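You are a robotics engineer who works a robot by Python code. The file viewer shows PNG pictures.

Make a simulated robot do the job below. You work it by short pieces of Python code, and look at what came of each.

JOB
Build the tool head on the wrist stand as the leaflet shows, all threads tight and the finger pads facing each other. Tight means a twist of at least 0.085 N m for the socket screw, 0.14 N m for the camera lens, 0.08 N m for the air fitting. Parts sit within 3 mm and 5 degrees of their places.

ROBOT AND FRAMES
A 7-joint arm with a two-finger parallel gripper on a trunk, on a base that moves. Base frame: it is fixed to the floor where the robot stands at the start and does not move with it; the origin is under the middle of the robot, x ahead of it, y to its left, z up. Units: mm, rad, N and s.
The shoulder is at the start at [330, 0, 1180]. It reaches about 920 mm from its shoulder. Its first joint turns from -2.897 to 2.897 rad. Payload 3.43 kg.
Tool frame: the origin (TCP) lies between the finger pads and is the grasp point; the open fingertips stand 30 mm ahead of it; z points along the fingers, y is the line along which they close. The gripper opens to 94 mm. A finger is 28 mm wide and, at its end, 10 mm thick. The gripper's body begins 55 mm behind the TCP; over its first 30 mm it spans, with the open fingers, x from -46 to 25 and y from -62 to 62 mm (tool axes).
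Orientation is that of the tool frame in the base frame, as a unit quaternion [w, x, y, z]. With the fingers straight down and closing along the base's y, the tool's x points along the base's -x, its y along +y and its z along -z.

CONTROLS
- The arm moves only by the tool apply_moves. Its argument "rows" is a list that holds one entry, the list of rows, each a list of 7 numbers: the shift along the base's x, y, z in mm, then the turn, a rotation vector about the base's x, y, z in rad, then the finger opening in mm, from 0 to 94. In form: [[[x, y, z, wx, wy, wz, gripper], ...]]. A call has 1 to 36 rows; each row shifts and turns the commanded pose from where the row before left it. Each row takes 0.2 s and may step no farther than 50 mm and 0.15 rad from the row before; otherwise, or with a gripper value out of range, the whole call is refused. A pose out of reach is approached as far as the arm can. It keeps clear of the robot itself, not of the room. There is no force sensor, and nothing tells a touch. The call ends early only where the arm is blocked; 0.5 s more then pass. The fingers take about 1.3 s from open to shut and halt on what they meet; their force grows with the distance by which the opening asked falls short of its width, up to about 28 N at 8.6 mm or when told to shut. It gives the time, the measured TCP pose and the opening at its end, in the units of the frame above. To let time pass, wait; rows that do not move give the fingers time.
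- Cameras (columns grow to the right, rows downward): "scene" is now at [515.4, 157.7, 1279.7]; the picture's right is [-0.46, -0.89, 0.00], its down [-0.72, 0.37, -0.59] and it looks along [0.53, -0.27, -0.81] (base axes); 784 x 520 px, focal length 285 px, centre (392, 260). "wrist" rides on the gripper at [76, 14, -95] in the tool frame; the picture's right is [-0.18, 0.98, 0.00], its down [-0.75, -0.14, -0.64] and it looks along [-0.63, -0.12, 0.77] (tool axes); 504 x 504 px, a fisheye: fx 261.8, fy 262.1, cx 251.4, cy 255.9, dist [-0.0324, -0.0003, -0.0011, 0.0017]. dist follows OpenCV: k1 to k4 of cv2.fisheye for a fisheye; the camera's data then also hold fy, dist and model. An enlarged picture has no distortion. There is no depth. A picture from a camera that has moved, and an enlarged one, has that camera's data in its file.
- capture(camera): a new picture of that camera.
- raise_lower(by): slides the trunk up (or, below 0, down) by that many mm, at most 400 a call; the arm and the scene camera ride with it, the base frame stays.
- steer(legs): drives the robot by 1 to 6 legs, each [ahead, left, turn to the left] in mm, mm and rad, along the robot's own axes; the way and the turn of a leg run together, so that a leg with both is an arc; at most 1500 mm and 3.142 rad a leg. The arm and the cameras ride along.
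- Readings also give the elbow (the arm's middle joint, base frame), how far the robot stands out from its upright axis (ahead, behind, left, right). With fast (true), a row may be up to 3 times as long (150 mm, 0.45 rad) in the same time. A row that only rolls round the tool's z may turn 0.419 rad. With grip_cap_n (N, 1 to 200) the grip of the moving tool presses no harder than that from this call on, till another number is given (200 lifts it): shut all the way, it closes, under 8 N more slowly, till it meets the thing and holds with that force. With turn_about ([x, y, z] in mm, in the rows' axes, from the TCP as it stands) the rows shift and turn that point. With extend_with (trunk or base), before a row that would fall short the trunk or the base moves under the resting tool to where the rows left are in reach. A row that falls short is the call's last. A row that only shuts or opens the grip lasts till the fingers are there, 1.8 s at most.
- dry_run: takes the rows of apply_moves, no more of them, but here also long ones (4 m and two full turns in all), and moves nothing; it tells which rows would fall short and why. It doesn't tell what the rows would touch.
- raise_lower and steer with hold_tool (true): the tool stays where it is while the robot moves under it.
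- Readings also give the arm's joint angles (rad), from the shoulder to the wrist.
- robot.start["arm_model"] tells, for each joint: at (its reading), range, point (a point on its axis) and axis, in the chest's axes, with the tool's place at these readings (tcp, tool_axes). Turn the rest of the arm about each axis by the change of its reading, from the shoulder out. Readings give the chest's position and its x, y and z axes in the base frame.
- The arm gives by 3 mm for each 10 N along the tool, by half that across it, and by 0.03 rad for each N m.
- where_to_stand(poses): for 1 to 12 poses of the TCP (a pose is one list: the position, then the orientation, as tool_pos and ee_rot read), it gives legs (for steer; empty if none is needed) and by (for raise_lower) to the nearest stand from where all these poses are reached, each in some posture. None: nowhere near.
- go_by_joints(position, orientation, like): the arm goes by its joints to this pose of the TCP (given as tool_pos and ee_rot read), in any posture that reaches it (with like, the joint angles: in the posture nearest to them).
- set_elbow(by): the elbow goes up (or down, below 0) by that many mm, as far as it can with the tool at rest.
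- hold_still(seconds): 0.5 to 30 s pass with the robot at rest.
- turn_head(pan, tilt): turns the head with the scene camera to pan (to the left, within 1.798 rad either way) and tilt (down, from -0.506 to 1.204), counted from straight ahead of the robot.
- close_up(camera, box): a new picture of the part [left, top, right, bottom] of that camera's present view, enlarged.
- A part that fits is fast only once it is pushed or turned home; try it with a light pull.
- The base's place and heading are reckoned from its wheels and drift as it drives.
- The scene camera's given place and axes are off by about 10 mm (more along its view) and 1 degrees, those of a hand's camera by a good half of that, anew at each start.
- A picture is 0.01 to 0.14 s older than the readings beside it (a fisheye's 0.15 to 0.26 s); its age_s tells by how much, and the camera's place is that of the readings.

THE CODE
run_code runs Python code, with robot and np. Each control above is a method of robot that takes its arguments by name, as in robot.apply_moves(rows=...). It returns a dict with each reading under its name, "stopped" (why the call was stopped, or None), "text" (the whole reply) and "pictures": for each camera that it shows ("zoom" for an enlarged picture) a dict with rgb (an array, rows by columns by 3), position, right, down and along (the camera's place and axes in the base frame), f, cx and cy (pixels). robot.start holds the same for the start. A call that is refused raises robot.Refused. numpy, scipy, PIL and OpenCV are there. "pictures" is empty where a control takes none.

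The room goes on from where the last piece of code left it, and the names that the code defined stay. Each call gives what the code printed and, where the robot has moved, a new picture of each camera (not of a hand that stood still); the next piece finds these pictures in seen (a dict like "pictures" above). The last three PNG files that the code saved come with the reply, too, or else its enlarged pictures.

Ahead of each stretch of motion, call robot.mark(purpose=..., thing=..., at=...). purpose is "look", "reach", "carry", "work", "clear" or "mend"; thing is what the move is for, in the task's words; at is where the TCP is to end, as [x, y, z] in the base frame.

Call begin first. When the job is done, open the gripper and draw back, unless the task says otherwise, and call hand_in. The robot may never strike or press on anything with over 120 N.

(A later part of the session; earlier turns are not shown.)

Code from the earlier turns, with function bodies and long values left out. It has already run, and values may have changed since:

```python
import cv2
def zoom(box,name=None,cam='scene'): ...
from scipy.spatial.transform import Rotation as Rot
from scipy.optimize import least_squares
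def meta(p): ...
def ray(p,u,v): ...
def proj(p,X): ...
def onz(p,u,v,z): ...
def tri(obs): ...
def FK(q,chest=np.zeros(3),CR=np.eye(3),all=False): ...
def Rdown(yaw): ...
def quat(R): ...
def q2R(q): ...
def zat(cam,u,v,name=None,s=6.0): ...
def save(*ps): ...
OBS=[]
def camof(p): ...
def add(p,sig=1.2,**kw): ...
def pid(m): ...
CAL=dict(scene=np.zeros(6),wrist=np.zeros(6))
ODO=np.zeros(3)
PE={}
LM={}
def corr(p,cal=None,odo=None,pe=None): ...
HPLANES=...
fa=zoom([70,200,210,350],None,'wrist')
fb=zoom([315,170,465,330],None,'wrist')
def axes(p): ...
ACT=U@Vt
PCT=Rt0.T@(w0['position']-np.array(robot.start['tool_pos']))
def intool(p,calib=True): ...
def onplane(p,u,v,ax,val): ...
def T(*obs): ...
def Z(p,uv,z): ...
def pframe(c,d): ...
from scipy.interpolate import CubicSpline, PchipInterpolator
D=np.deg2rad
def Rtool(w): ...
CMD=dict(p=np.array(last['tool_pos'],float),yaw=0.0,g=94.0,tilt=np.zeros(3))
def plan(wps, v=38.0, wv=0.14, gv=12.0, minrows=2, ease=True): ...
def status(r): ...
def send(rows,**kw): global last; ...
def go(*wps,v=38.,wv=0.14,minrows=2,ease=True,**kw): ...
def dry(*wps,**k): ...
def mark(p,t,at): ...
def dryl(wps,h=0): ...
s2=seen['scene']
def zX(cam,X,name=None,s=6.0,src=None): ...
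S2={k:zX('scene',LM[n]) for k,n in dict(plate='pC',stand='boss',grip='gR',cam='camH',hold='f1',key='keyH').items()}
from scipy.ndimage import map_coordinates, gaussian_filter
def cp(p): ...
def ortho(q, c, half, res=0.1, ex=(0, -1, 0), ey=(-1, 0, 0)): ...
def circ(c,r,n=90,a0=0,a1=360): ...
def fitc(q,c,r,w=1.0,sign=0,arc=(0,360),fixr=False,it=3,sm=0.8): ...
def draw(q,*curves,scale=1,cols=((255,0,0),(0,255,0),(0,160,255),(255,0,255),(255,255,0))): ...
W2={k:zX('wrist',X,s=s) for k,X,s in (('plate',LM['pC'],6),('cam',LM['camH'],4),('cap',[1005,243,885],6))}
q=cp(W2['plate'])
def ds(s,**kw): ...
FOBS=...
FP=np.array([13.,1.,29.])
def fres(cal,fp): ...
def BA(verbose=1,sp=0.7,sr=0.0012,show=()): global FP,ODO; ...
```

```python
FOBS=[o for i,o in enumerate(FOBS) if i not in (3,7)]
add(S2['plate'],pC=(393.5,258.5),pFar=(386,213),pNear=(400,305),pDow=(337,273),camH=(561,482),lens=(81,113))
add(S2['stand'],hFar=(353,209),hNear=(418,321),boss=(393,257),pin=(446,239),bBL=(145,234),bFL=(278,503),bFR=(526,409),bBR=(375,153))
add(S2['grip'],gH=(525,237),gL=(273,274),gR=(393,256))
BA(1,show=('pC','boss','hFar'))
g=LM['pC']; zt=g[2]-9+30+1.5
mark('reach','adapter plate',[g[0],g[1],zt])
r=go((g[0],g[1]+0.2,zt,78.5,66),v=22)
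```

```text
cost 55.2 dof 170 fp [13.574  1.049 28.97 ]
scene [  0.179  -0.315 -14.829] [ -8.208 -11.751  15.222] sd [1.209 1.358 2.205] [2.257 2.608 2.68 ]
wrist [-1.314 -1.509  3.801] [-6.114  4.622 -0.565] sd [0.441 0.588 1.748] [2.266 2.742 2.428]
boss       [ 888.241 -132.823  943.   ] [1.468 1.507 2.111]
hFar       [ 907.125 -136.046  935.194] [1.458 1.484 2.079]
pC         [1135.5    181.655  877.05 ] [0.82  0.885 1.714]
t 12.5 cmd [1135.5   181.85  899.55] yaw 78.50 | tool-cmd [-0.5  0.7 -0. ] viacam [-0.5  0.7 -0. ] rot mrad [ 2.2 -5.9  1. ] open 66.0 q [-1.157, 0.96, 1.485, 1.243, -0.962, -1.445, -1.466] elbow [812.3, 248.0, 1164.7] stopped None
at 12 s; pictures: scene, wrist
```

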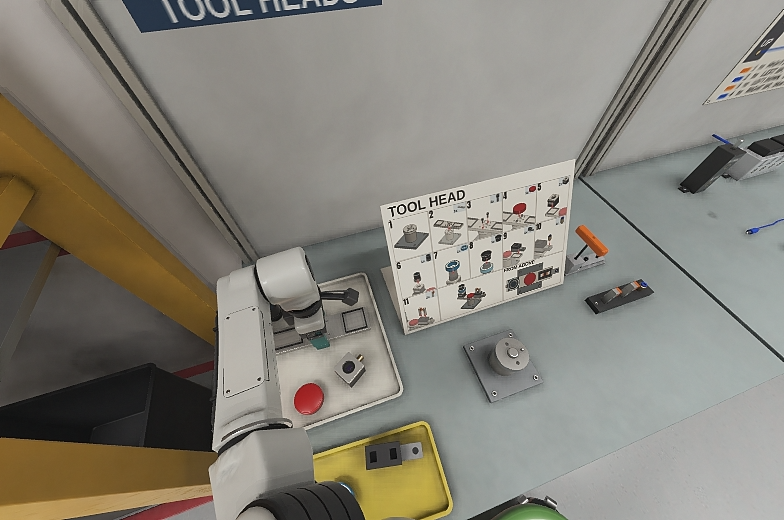

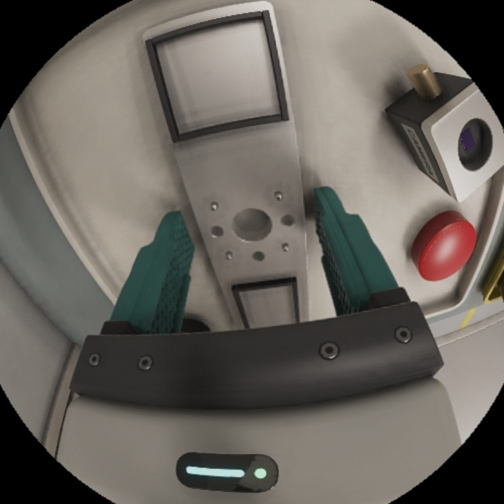

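```python
W3=dict(plate=zX('wrist',LM['pC'],s=5),wide=zoom([160,150,350,340],None,'wrist'),cam=zoom([384,56,504,206],None,'wrist')); S3=zat('scene',320,340)
def TP(r=None,w=None):
    w=seen['wrist'] if w is None else w
    q=cp(w); c=CAL['wrist']; A=ACT@Rot.from_rotvec(c[3:]).as_matrix(); R=axes(q)@A.T
    return q['position']-R@(PCT+ACT@c[:3]),R
def fingers(op,w=None,n=25):
    p,R=TP(w=w); out=[]
    for sy in (-1,1):
        out.append(p+np.c_[np.linspace(-14,14,n),np.full(n,sy*(op/2+1)),np.full(n,29)]@R.T)
        out.append(p+np.c_[np.linspace(-14,14,n),np.full(n,sy*(op/2+10)),np.full(n,30)]@R.T)
    return np.vstack(out)
q=cp(W3['plate']); save(draw(q,circ(LM['pC'],10.6),*[circ(LM[n],3.5) for n in ('pFar','pNear','pDow')],scale=1.5),draw(cp(W3['wide']),fingers(66),scale=1.5),draw(cp(S3),fingers(66),circ(LM['camH'],11)))
```

```text
at 12 s; pictures: a.png, b.png, c.png
```

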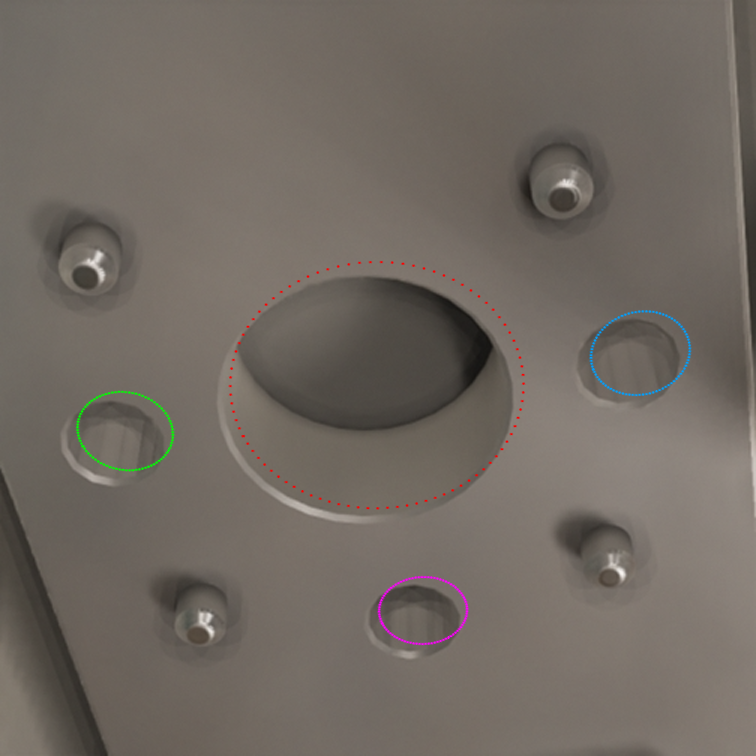

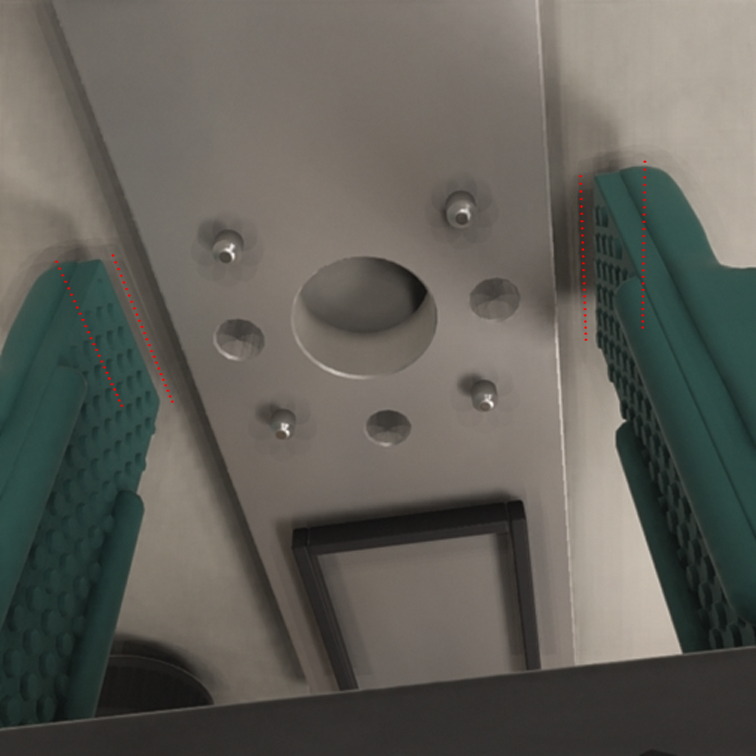

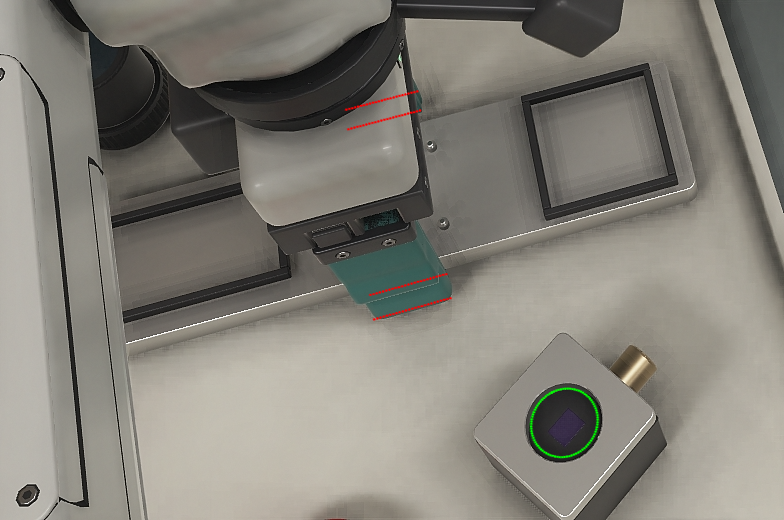

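```python
_plan=plan
def plan(wps,v=38.,wv=0.14,minrows=2,ease=True,settle=2):
    W=[np.r_[CMD['p'],CMD['yaw']]]+[np.array([w[0],w[1],w[2],D(w[3])],float) for w in wps]
    G=[w[4] for w in wps]; W=np.array(W); d=np.diff(W,axis=0)
    seg=np.maximum(np.maximum(np.linalg.norm(d[:,:3],axis=1)/v,np.abs(d[:,3])/wv),1e-3); t=np.r_[0,np.cumsum(seg)]
    f=PchipInterpolator(t,W,axis=0) if len(W)>2 else (lambda s: W[0]+np.outer(np.asarray(s)/t[-1],d[0]))
    ss=np.linspace(0,t[-1],800); Q=f(ss); dq=np.diff(Q,axis=0)
    L=np.r_[0,np.cumsum(np.maximum(np.linalg.norm(dq[:,:3],axis=1)/v,np.abs(dq[:,3])/wv)+1e-9)]
    n=max(minrows,int(np.ceil(L[-1]))+(2 if ease and L[-1]>2 else 0)); wgt=np.ones(n)
    if ease and n>=5: wgt[[0,-1]]=0.35; wgt[[1,-2]]=0.75
    u=np.r_[0,np.cumsum(wgt)]/wgt.sum()*L[-1]; s=np.interp(u,L,ss); Q=f(s); Q[-1]=W[-1]
    gi=[G[min(len(G)-1,int(np.searchsorted(t,s[i],side='right'))-1)] for i in range(n)]; gi[-1]=G[-1]
    rows=[[float(x) for x in (*(Q[i+1,:3]-Q[i,:3]),0,0,Q[i+1,3]-Q[i,3],gi[i])] for i in range(n)]
    return rows+[[0.,0,0,0,0,0,float(G[-1])]]*settle
def go(*wps,v=38.,wv=0.14,minrows=2,ease=True,settle=2,**kw): return send(plan(wps,v=v,wv=wv,minrows=minrows,ease=ease,settle=settle),**kw)
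def fresh():
    for c in ('scene','wrist'): seen[c]=robot.capture(camera=c)['pictures'][c]
r=robot.hold_still(seconds=0.5); status(r); fresh()
W3=dict(plate=zX('wrist',LM['pC'],s=5),wide=zoom([160,150,350,340],None,'wrist'),cam=zoom([384,56,504,206],None,'wrist'))
q=cp(W3['plate']); save(draw(q,circ(LM['pC'],10.6),*[circ(LM[n],3.5) for n in ('pFar','pNear','pDow')],scale=1.5),draw(cp(W3['wide']),fingers(66),scale=1.5),W3['cam'])
```

```text
t 13.0 cmd [1135.5   181.85  899.55] yaw 78.50 | tool-cmd [-0.6  0.7 -0.1] viacam [-0.6  0.7 -0.1] rot mrad [ 3.8 -4.6 -1.9] open 66.1 q [-1.157, 0.96, 1.487, 1.243, -0.962, -1.445, -1.468] elbow [812.3, 248.0, 1164.7] stopped None
at 13 s; pictures: scene, wrist, a.png, b.png, c.png
```

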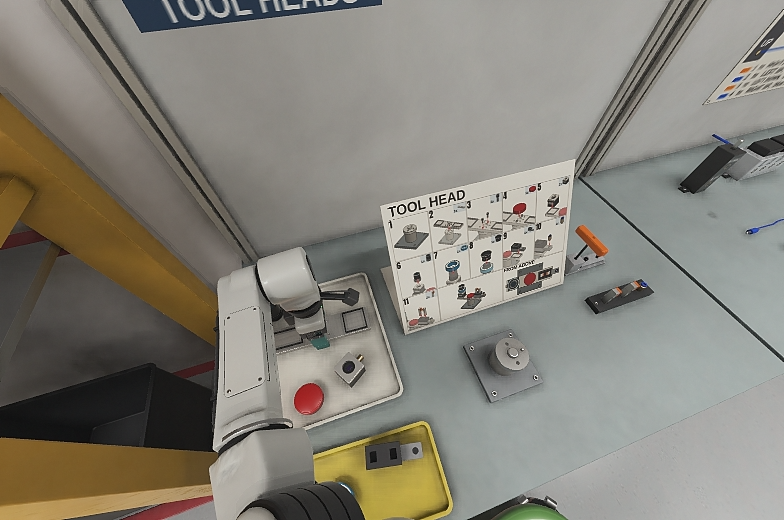

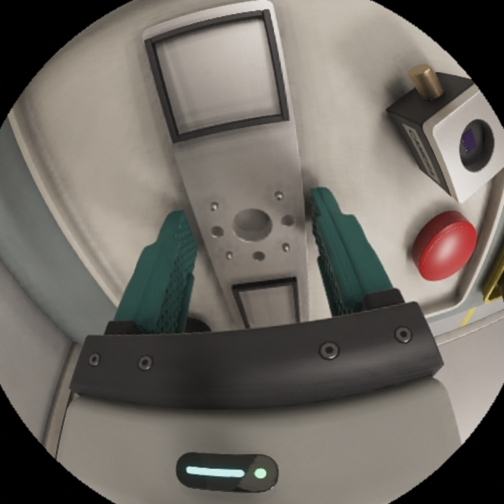

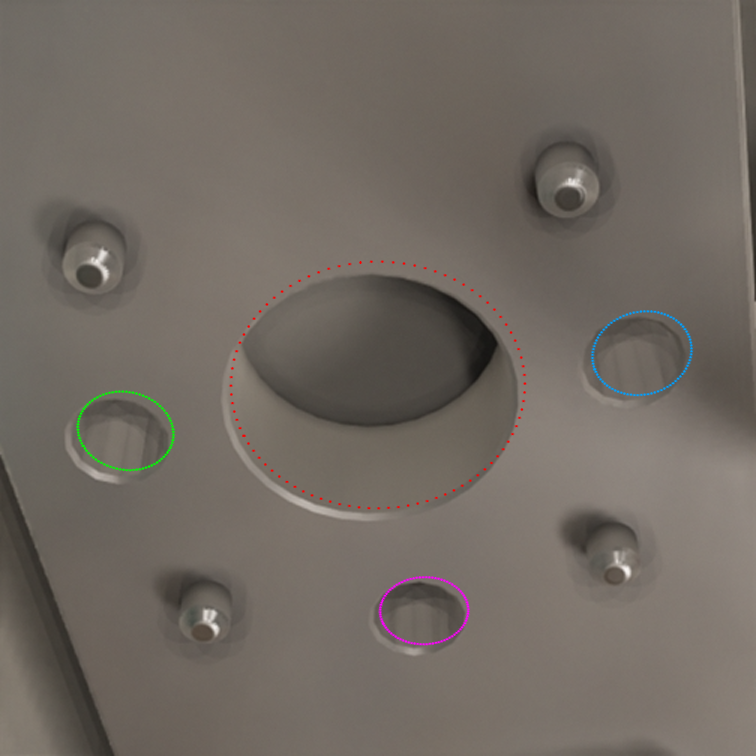

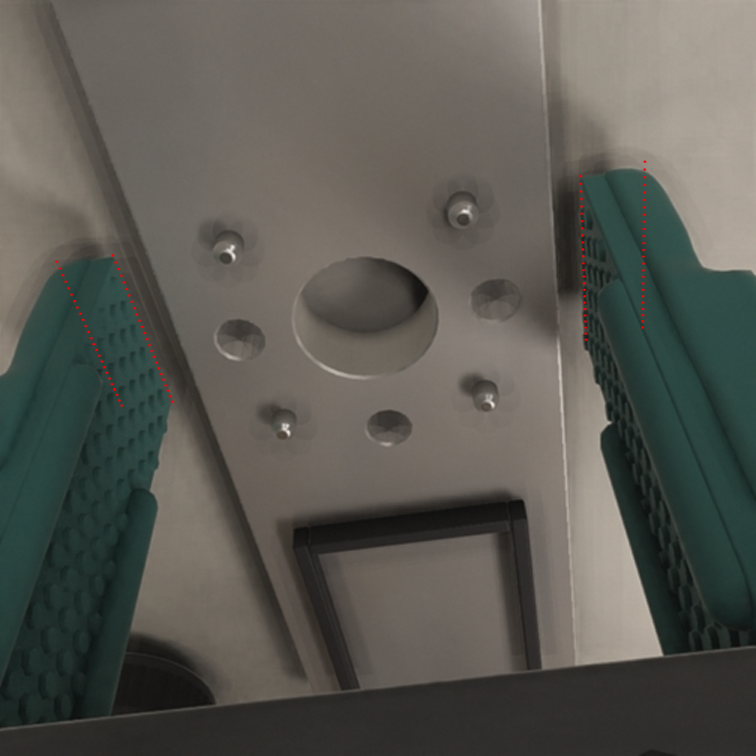

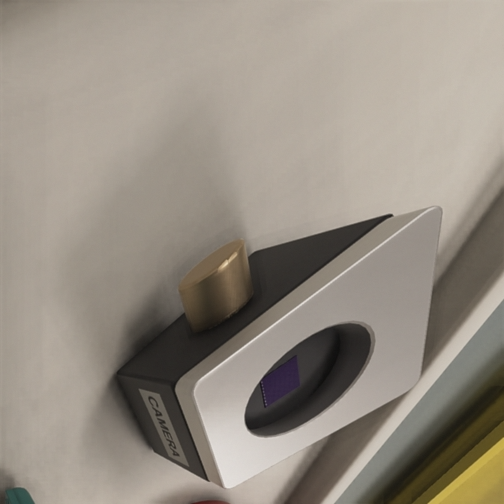

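```python
add(W3['plate'],**ds(1.5,pC=(371,391),pFar=(118,439),pNear=(635,360),pDow=(419,617)))
add(W3['cam'],sig=2,camH=(315,376))
for (u,v),sx,sy in (((111,257),1,-1),((172,402),-1,-1),((582,178),1,1)): FOBS.append((meta(W3['wide']),(u+.5)/1.5-.5,(v+.5)/1.5-.5,sx,sy,66.05))
BA(1,sr=0.002,show=('pC','pFar','pNear','pDow','boss','hFar'))
p,R=TP(); print(p,[R.T@(LM[n]-p) for n in ('pC','pFar','pNear','pDow')])
def grip(g=0.,n=1,**kw): return send([[0.,0,0,0,0,0,float(g)]]*n,**kw)
r=grip(0,3)
```

```text
cost 67.2 dof 186 fp [13.671  1.023 28.965]
scene [ -0.03   -0.421 -14.966] [ -7.302 -11.154  14.428] sd [1.184 1.395 2.041] [2.407 2.595 2.823]
wrist [-1.157 -1.656  4.045] [-6.372  3.399 -0.766] sd [0.437 0.589 1.568] [2.453 2.778 2.201]
boss       [ 888.629 -132.963  943.793] [1.326 1.38  1.984]
hFar       [ 907.509 -136.195  935.99 ] [1.317 1.353 1.951]
pC         [1135.562  181.232  877.591] [0.647 0.798 1.525]
pDow       [1139.852  202.077  877.625] [0.647 0.812 1.523]
pFar       [1154.073  177.849  877.671] [0.677 0.808 1.529]
pNear      [1117.146  185.386  877.614] [0.632 0.789 1.52 ]
[1137.226  182.691  898.682] [array([ 1.848,  1.513, 21.072]), array([  1.473, -17.302,  21.147]), array([ 1.447, 20.386, 20.896]), array([-19.434,   1.463,  21.126])]
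t 14.7 cmd [1135.5   181.85  899.55] yaw 78.50 | tool-cmd [-0.6  0.2 -0.8] viacam [-0.6  0.2 -0.8] rot mrad [ 1.  -4.4 -1.9] open 55.8 q [-1.159, 0.958, 1.485, 1.244, -0.962, -1.447, -1.468] elbow [813.8, 246.1, 1163.5] stopped None
at 15 s; pictures: scene, wrist
```

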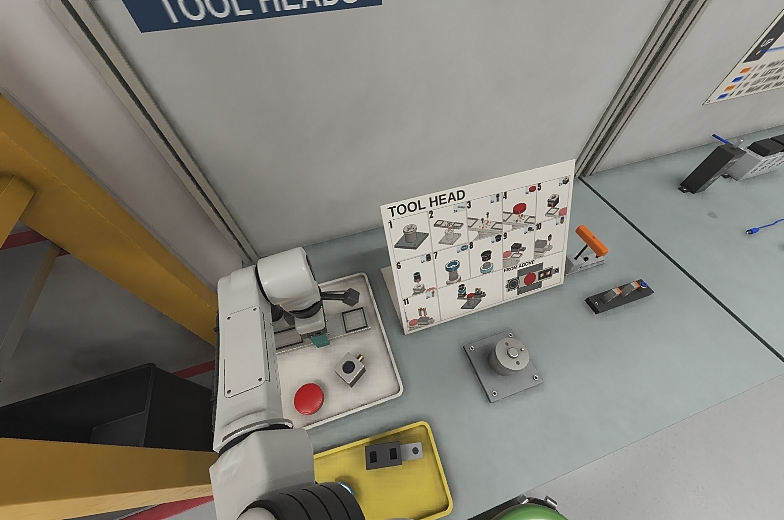

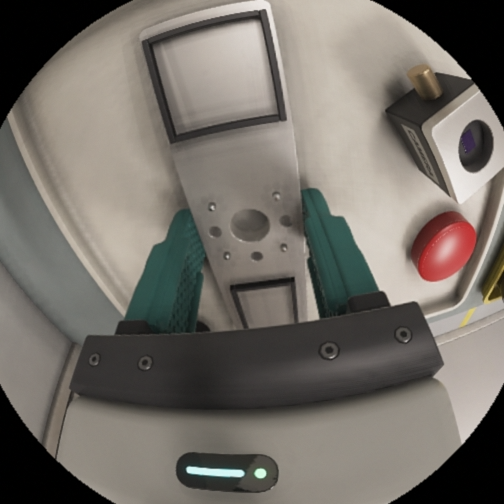

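```python
mark('carry','adapter plate',[889,-133,969])
wps=[(1133,182,950,78.5,0),(1040,150,1000,50,0),(965,40,1008,8,0),(938,-62,1005,-30,0)]
r=go(*wps)
```

```text
t 18.9 cmd [ 938.  -62. 1005.] yaw -30.00 | tool-cmd [-1.6  0.6  0.7] viacam [-1.6  0.6  0.7] rot mrad [-7.2  4.  -2.2] open 55.8 q [-1.08, 1.138, 1.854, 2.229, -1.066, -1.623, -0.672] elbow [846.5, 259.7, 1209.5] stopped None
at 19 s; pictures: scene, wrist
```

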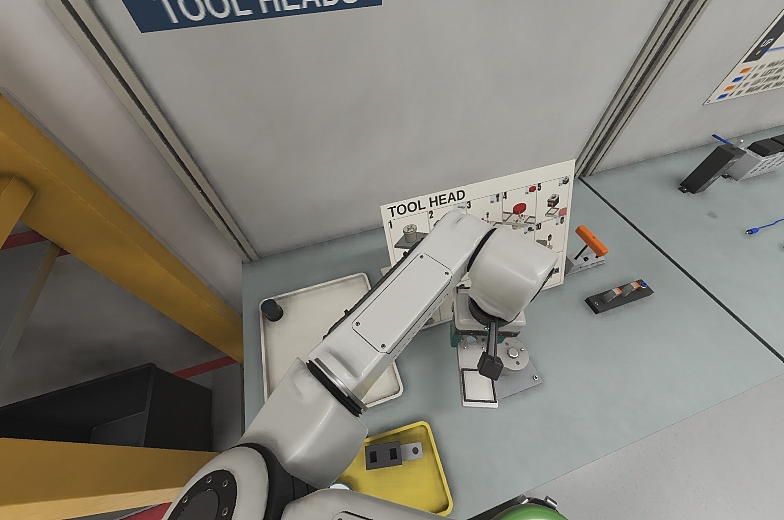

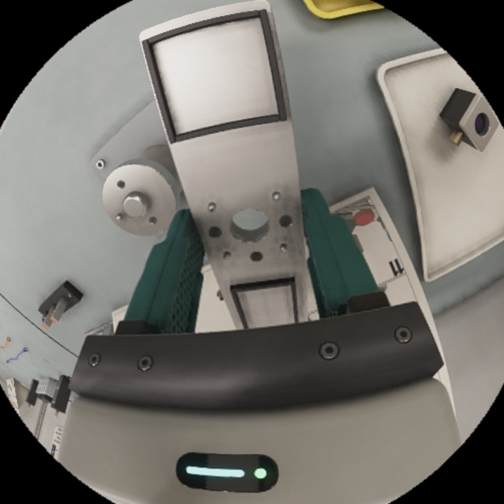

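```python
W4=dict(stand=zoom([88,152,176,240],None,'wrist'),plate=zoom([198,174,298,274],None,'wrist'),cam=zoom([420,80,504,164],None,'wrist'),sq=zoom([130,0,300,170],None,'wrist'),hold=zoom([20,262,104,346],None,'wrist'))
q=cp(W4['stand']); save(draw(q,circ(LM['boss'],9),*[circ(LM[n],3.) for n in ('hFar','hNear','pin','bFR')],scale=2),draw(W4['plate'],scale=1.5),draw(W4['sq'],scale=1.5))
```

```text
at 19 s; pictures: a.png, b.png, c.png
```

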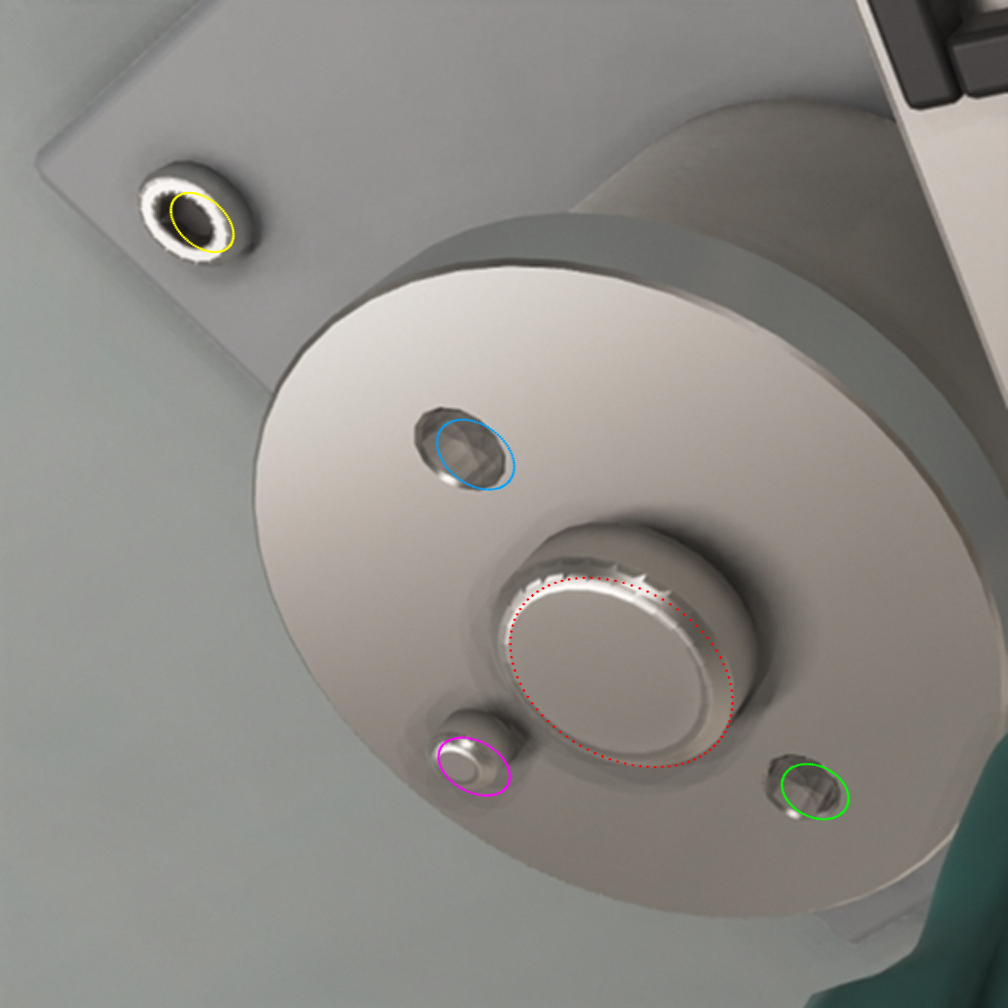

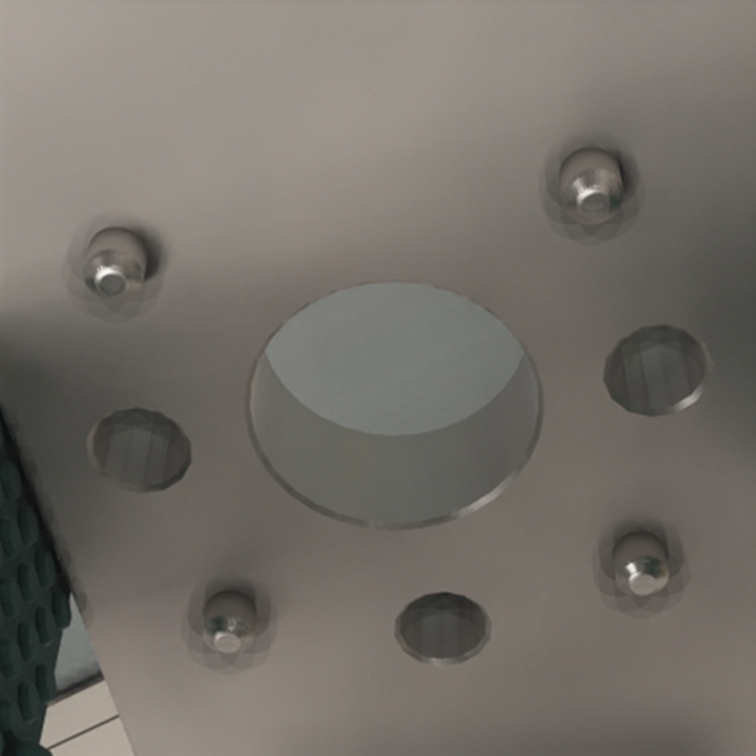

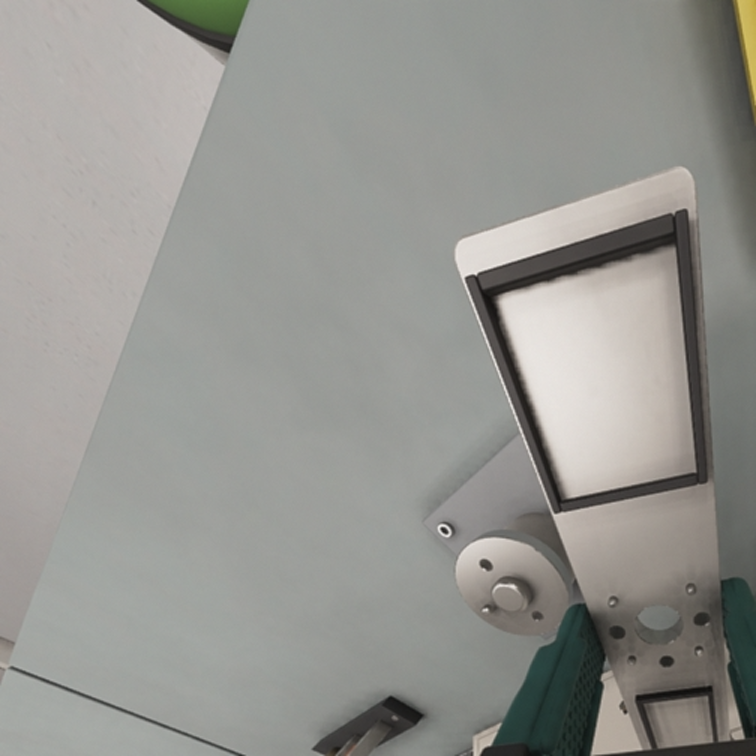

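```python
add(W4['stand'],**ds(2,hNear=(461,449),hFar=(802,787),boss=(607,672),pin=(460,765),bFR=(186,220)))
BA(1,sr=0.002,show=('hFar','hNear','boss','pin','bFR'))
qt=intool(W4['plate']); obs=ds(1.5,pC=(395,404),pFar=(139,450),pNear=(657,370),pDow=(442,628))
for z in (21.1,):
    pt={k:onplane(qt,*uv,2,z) for k,uv in obs.items()}; print(z,pt,np.linalg.norm(pt['pFar']-pt['pNear']),np.linalg.norm(LM['pFar']-LM['pNear']))
    print('plate yaw in tool',np.rad2deg(np.arctan2(*(pt['pNear']-pt['pFar'])[[0,1]])),np.rad2deg(np.arctan2(*(pt['pC']-pt['pDow'])[[1,0]])))
print('stand yaw',np.rad2deg(np.arctan2(*(LM['hFar']-LM['hNear'])[[1,0]])),np.rad2deg(np.arctan2(*(LM['pin']-LM['boss'])[[1,0]])),np.rad2deg(np.arctan2(*(LM['bBL']-LM['bFL'])[[1,0]])),np.rad2deg(np.arctan2(*(LM['bFR']-LM['bFL'])[[1,0]])))
print((LM['hFar']+LM['hNear'])/2,(LM['bBL']+LM['bFR'])/2)
print(PE[pid(dict(W4['stand'],cam='wrist'))]); print(TP())
```

```text
cost 69.6 dof 196 fp [13.688  1.131 28.968]
scene [  0.058  -0.489 -15.624] [ -7.461 -10.494  15.03 ] sd [1.101 1.263 1.411] [2.319 2.321 2.338]
wrist [-1.126 -1.58   3.679] [-6.262  3.155 -0.065] sd [0.386 0.573 1.2  ] [2.365 2.461 1.949]
bFR        [ 833.949 -171.956  877.002] [0.99  1.056 1.618]
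boss       [ 887.946 -133.151  944.117] [0.888 0.999 1.595]
hFar       [ 906.8   -136.344  936.277] [0.896 0.953 1.56 ]
hNear      [ 869.204 -130.2    936.264] [0.891 0.944 1.558]
pin        [ 884.66  -153.797  941.145] [0.921 1.05  1.601]
21.1 {'pC': array([ 1.638,  0.311, 21.1  ]), 'pFar': array([  1.15 , -18.697,  21.1  ]), 'pNear': array([ 1.045, 18.953, 21.1  ]), 'pDow': array([-19.647,   0.049,  21.1  ])} 37.64975424824539 37.7063459331111
plate yaw in tool -0.1601631726479597 0.7064845068481075
stand yaw -9.282610373676873 -99.04295389066594 -9.32477092417207 -99.29509138187717
[ 888.002 -133.272  936.27 ] [ 888.114 -133.19   877.004]
[ 0.35   0.051 -0.062  0.001 -0.001  0.   ]
(array([ 936.488,  -62.821, 1006.751]), array([[-0.865,  0.501, -0.002],
       [ 0.501,  0.865, -0.008],
       [-0.002, -0.008, -1.   ]]))
at 19 s; pictures: none, as the robot has not moved
```

```python
w=seen['wrist']; print(w['position']-Rtool(w)@PCT-CMD['p'],Rot.from_matrix(Rtool(w)@Rdown(CMD['yaw']).T).as_rotvec()*1000)
mark('carry','adapter plate',[887.7,-134.4,969])
r=go((895,-125,997,-85,0),(888.0,-134.4,981,-99.3,0),v=25)
```

```text
[-1.945 -0.946  1.803] [-8.521  3.028 -1.458]
t 21.6 cmd [ 888.  -134.4  981. ] yaw -99.30 | tool-cmd [ 0.8 -0.1 -1.1] viacam [ 0.8 -0.1 -1.1] rot mrad [ 0.5  5.6 -3.4] open 55.8 q [-0.73, 1.244, 2.004, 2.25, -1.049, -1.464, 0.113] elbow [937.7, 188.3, 1242.0] stopped None
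at 22 s; pictures: scene, wrist
```

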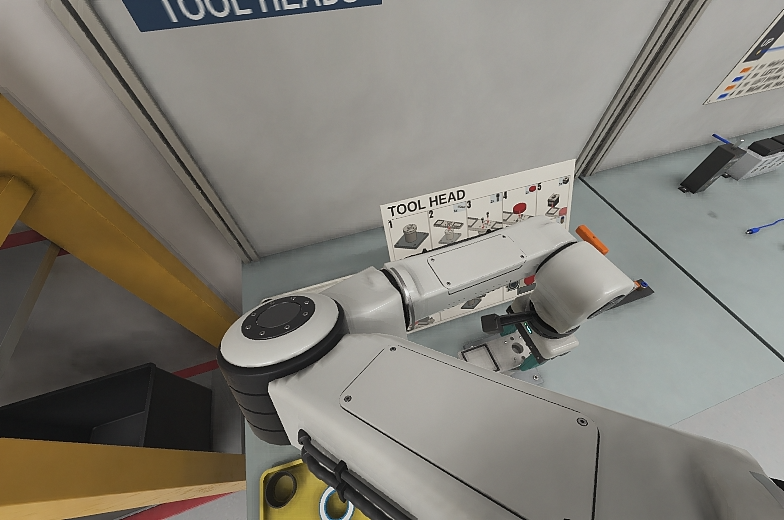

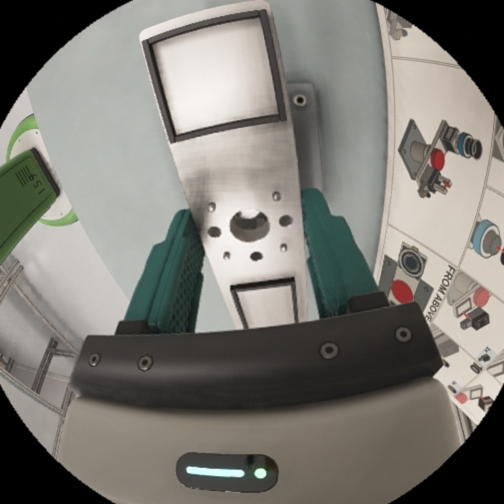

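```python
W5=dict(plate=zoom([206,182,290,266],None,'wrist'),scr=zoom([258,62,342,146],None,'wrist')); S5=zat('scene',510,352)
q=cp(W5['plate']); p,R=TP(); print(p-CMD['p'])
pcen=p+R@[1.15,0.15,21.1]
b=LM['boss']
save(draw(q,circ(b,8),circ(b-[0,0,2],10),circ(b-[0,0,7.8],10),circ(pcen+R@[0,0,12],10.3),scale=2),draw(cp(W5['scr']),circ(LM['bBL'],3),scale=1.5),draw(cp(S5),circ(LM['bFR'],3),circ(pcen,10.6),circ(b,8),scale=1.3))
```

```text
[-0.775 -0.461  0.382]
at 22 s; pictures: a.png, b.png, c.png
```

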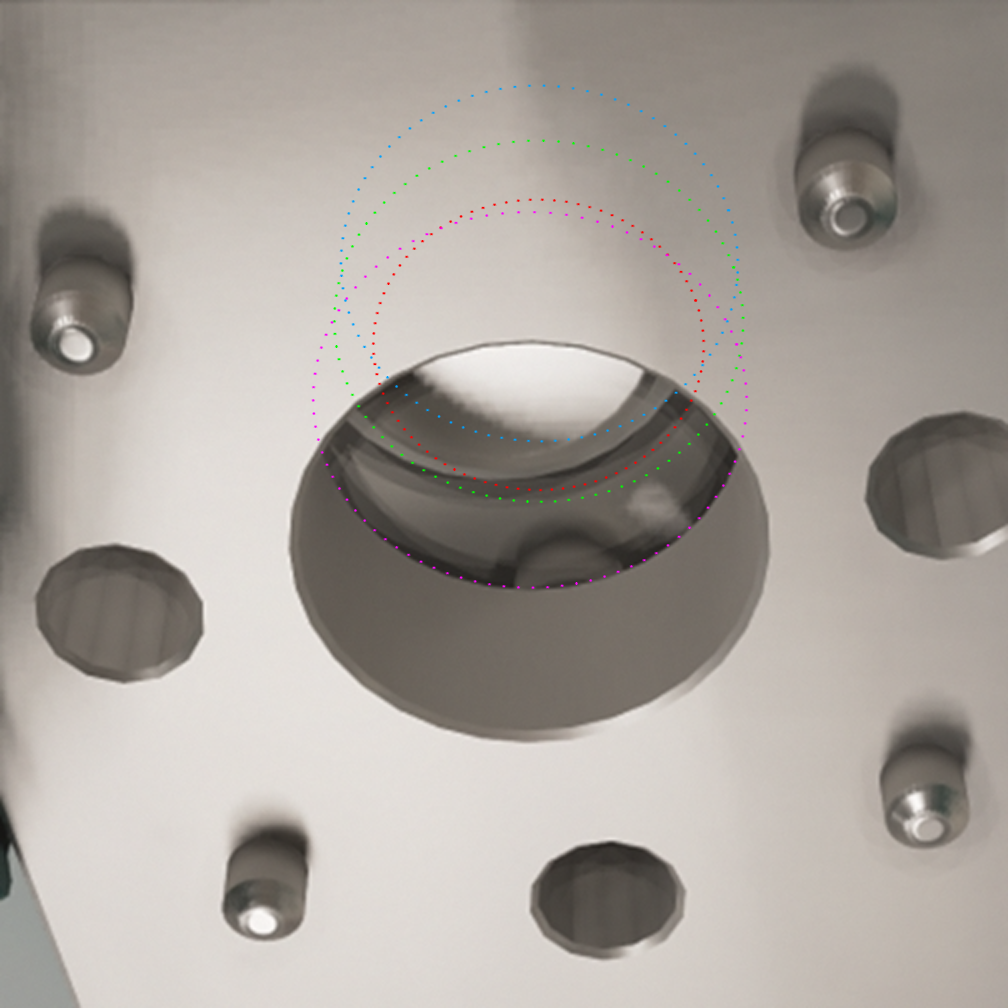

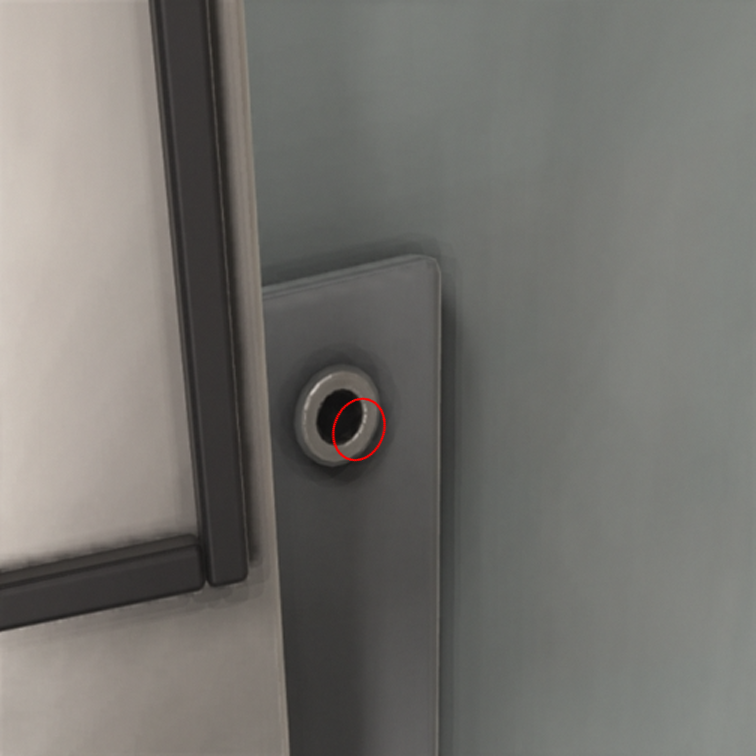

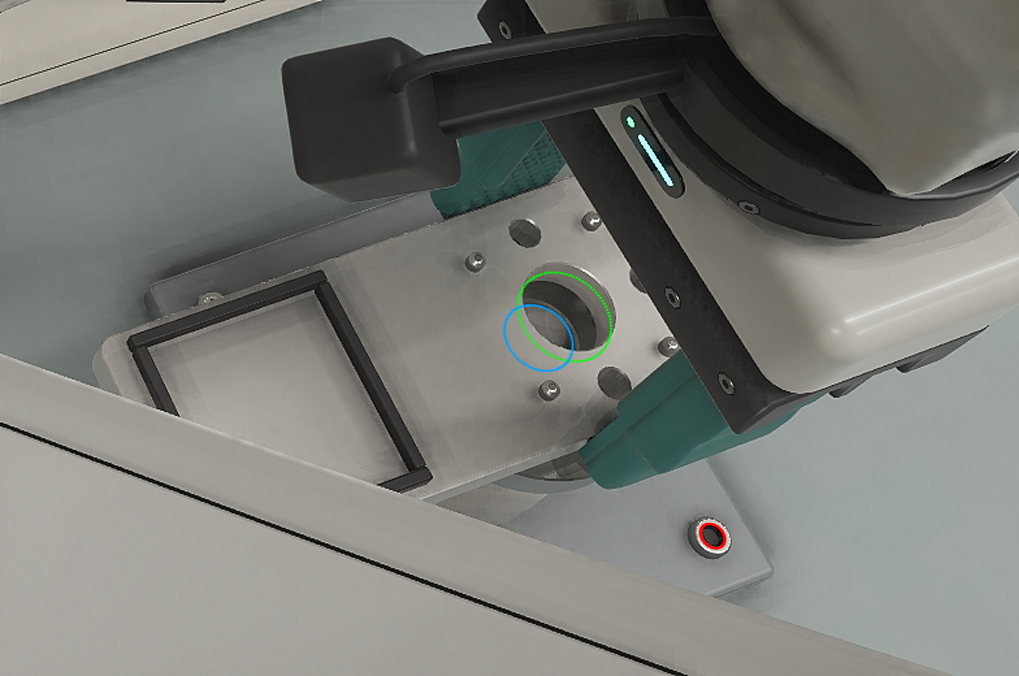

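```python
def enh(im,box=None,scale=2,clip=3.0):
    if box: im=im[box[1]:box[3],box[0]:box[2]]
    im=cv2.resize(im,None,fx=scale,fy=scale,interpolation=cv2.INTER_CUBIC)
    lab=cv2.cvtColor(im,cv2.COLOR_RGB2LAB); lab[...,0]=cv2.createCLAHE(clip,(4,4)).apply(lab[...,0]); return cv2.cvtColor(lab,cv2.COLOR_LAB2RGB)
add(W5['scr'],**ds(1.5,bBL=(338,414))); add(S5,**ds(1.3,bFR=(713,537)))
BA(1,sr=0.002,sp=0.8,show=('boss','bBL'))
p,R=TP(); print(p-CMD['p'],Rot.from_matrix(R@Rdown(CMD['yaw']).T).as_rotvec()*1000)
q4=cp(W4['stand']); b=LM['boss']
print(fitc(q4,b,8,0.8),fitc(q4,b-[0,0,7.85],35,2.5,arc=(120,330)))
q=cp(W5['plate']); q['rgb']=enh(q['rgb'],scale=1,clip=4)
pcen=p+R@[1.15,0.15,21.1]
im=draw(q,circ(b,8,60),circ(b-[0,0,1.8],10,60),circ(LM['pin']-[0,0,1.5],3,30),scale=3)[400:1000,350:1250]
qs=cp(S5); print('scene says plate centre',onz(qs,567.5/1.3,307/1.3,pcen[2]),(onz(qs,525/1.3,233/1.3,pcen[2])+onz(qs,614/1.3,382/1.3,pcen[2]))/2,'wrist',pcen)
save(im,draw(q4,circ(b,8,60),circ(b-[0,0,1.8],10,60),circ(b-[0,0,7.85],10,60),circ(LM['pin']-[0,0,1.5],3,30),scale=2))
```

```text
cost 73.8 dof 200 fp [13.644  1.149 28.962]
scene [ -0.102  -0.176 -15.423] [ -7.886 -10.144  16.76 ] sd [1.156 1.308 1.27 ] [2.315 2.285 2.207]
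wrist [-1.07  -1.464  3.652] [-5.747  2.677  1.495] sd [0.393 0.569 1.043] [2.415 2.499 1.853]
bBL        [941.49  -93.438 877.234] [0.668 0.718 1.627]
boss       [ 887.286 -132.209  944.147] [0.69  0.93  1.601]
[ 0.088 -1.504  0.653] [-0.37   6.133 -1.158]
(array([ 887.252, -132.468,  944.147]), 7.760737911854216, 0.05963173752009432) (array([ 886.417, -131.602,  936.297]), 34.543180101406556, 0.5032390470571109)
scene says plate centre [ 888.272 -134.918  960.551] [ 888.331 -135.312  960.551] wrist [ 888.293 -134.801  960.551]
at 22 s; pictures: a.png, b.png
```

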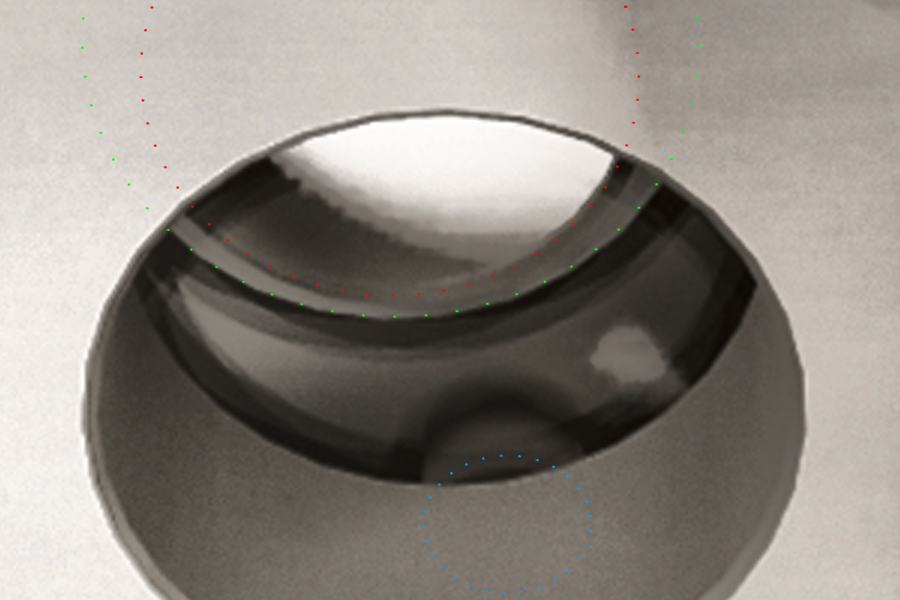

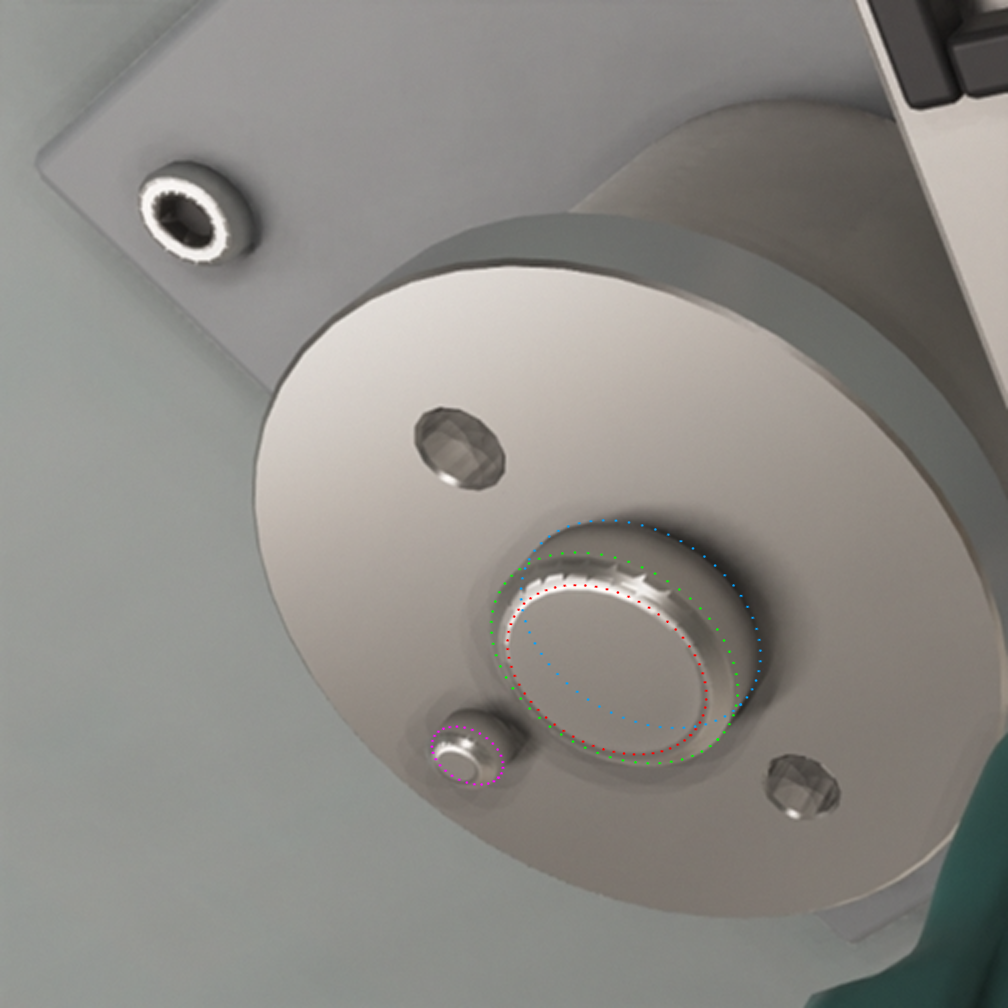

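```python
mark('carry','adapter plate',[887,-132,968.5])
r=go((887.0,-132.0,978,-99.25,0),(887.0,-132.0,969.5,-99.25,0),v=2.5,ease=False)
W6=dict(plate=zoom([206,182,290,266],None,'wrist'),scr=zoom([258,72,342,156],None,'wrist'))
save(draw(W6['plate'],scale=1.5),draw(cp(W6['scr']),circ(LM['bBL'],3),scale=1.5))
```

```text
t 23.3 cmd [ 887.  -132.   969.5] yaw -99.25 | tool-cmd [-0.2  0.1  1.7] viacam [-0.2  0.1  1.7] rot mrad [ 0.2  2.8 -1.4] open 55.8 q [-0.745, 1.234, 2.035, 2.241, -1.019, -1.443, 0.122] elbow [932.9, 191.0, 1237.0] stopped None
at 23 s; pictures: scene, wrist, a.png, b.png
```

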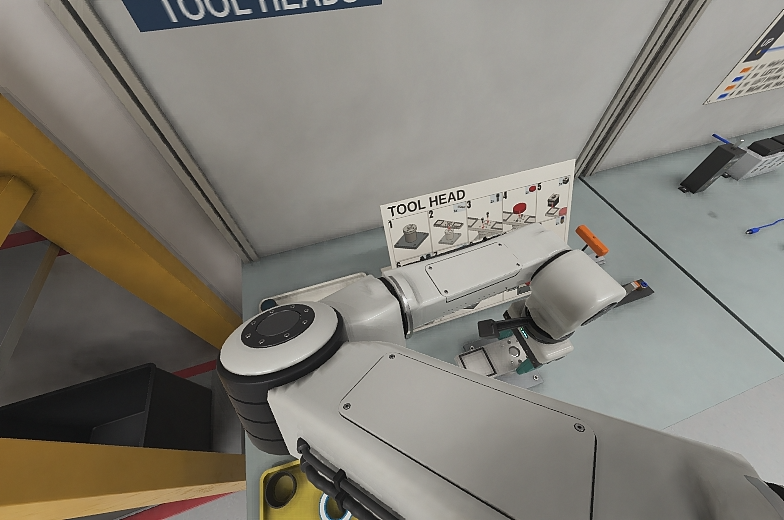

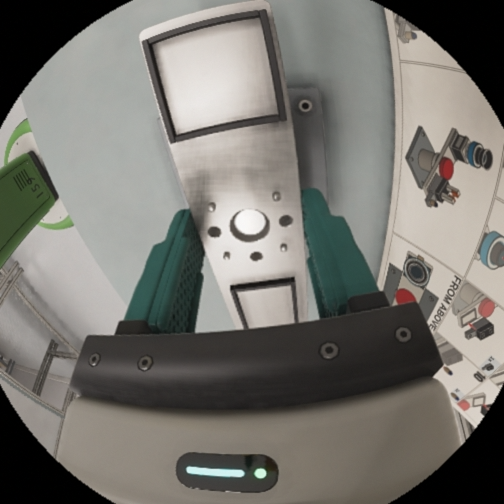

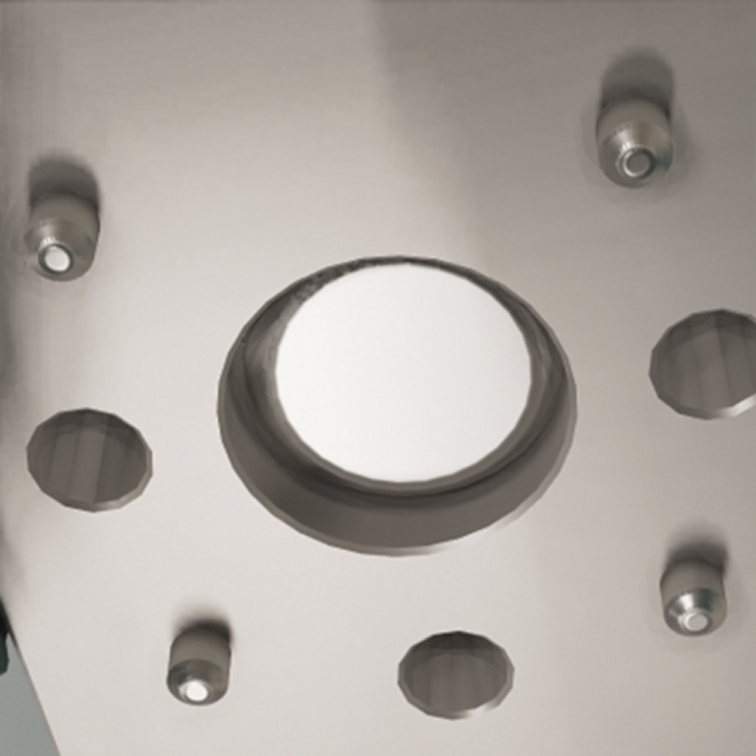

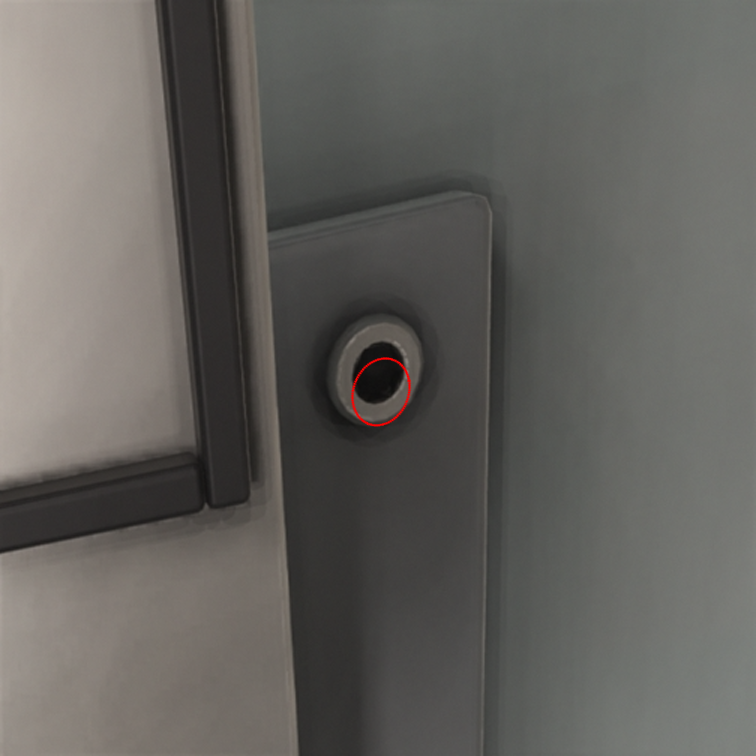

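```python
def bossdepth(pic):
    qt=intool(pic); qt['rgb']=pic['rgb']
    c,r_,e=fitc(qt,[1.15,0.15,21.1],10.75,0.5); 
    out=[]
    for z in (24.5,25.5,26.5):
        cb,rb,eb=fitc(qt,[1.15,0.15,z],7.8,1.2,sign=-1); out.append((z,np.round(cb[:2]-c[:2],2),round(rb,2),round(eb,3)))
    print('hole',c,r_,e,out)
bossdepth(W6['plate'])
mark('work','adapter plate',[887,-132,968])
r=go((887.0,-132.0,965.5,-99.25,0),v=2,ease=False)
W7=dict(plate=zoom([206,182,290,266],None,'wrist'),scr=zoom([258,72,342,156],None,'wrist')); bossdepth(W7['plate'])
save(draw(W7['plate'],scale=1.5),draw(cp(W7['scr']),circ(LM['bBL'],3),scale=1.5))
```

```text
hole [ 0.977  0.132 21.1  ] 10.664005827125337 0.023378422363990126 [(24.5, array([0.31, 0.42]), 7.73, 0.029), (25.5, array([-0.32,  0.3 ]), 7.8, 0.029), (26.5, array([-0.96,  0.18]), 7.86, 0.027)]
t 24.4 cmd [ 887.  -132.   965.5] yaw -99.25 | tool-cmd [-0.2  0.1  5.6] viacam [-0.2  0.1  5.6] rot mrad [ 0.2  2.8 -1.4] open 56.3 q [-0.745, 1.232, 2.035, 2.239, -1.019, -1.443, 0.124] elbow [932.9, 191.0, 1237.0] stopped None
hole [ 0.984  0.141 21.1  ] 10.669740180046178 0.02451379919141683 [(24.5, array([0.25, 0.41]), 7.74, 0.027), (25.5, array([-0.39,  0.29]), 7.81, 0.027), (26.5, array([-1.03,  0.17]), 7.87, 0.025)]
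at 24 s; pictures: scene, wrist, a.png, b.png
```

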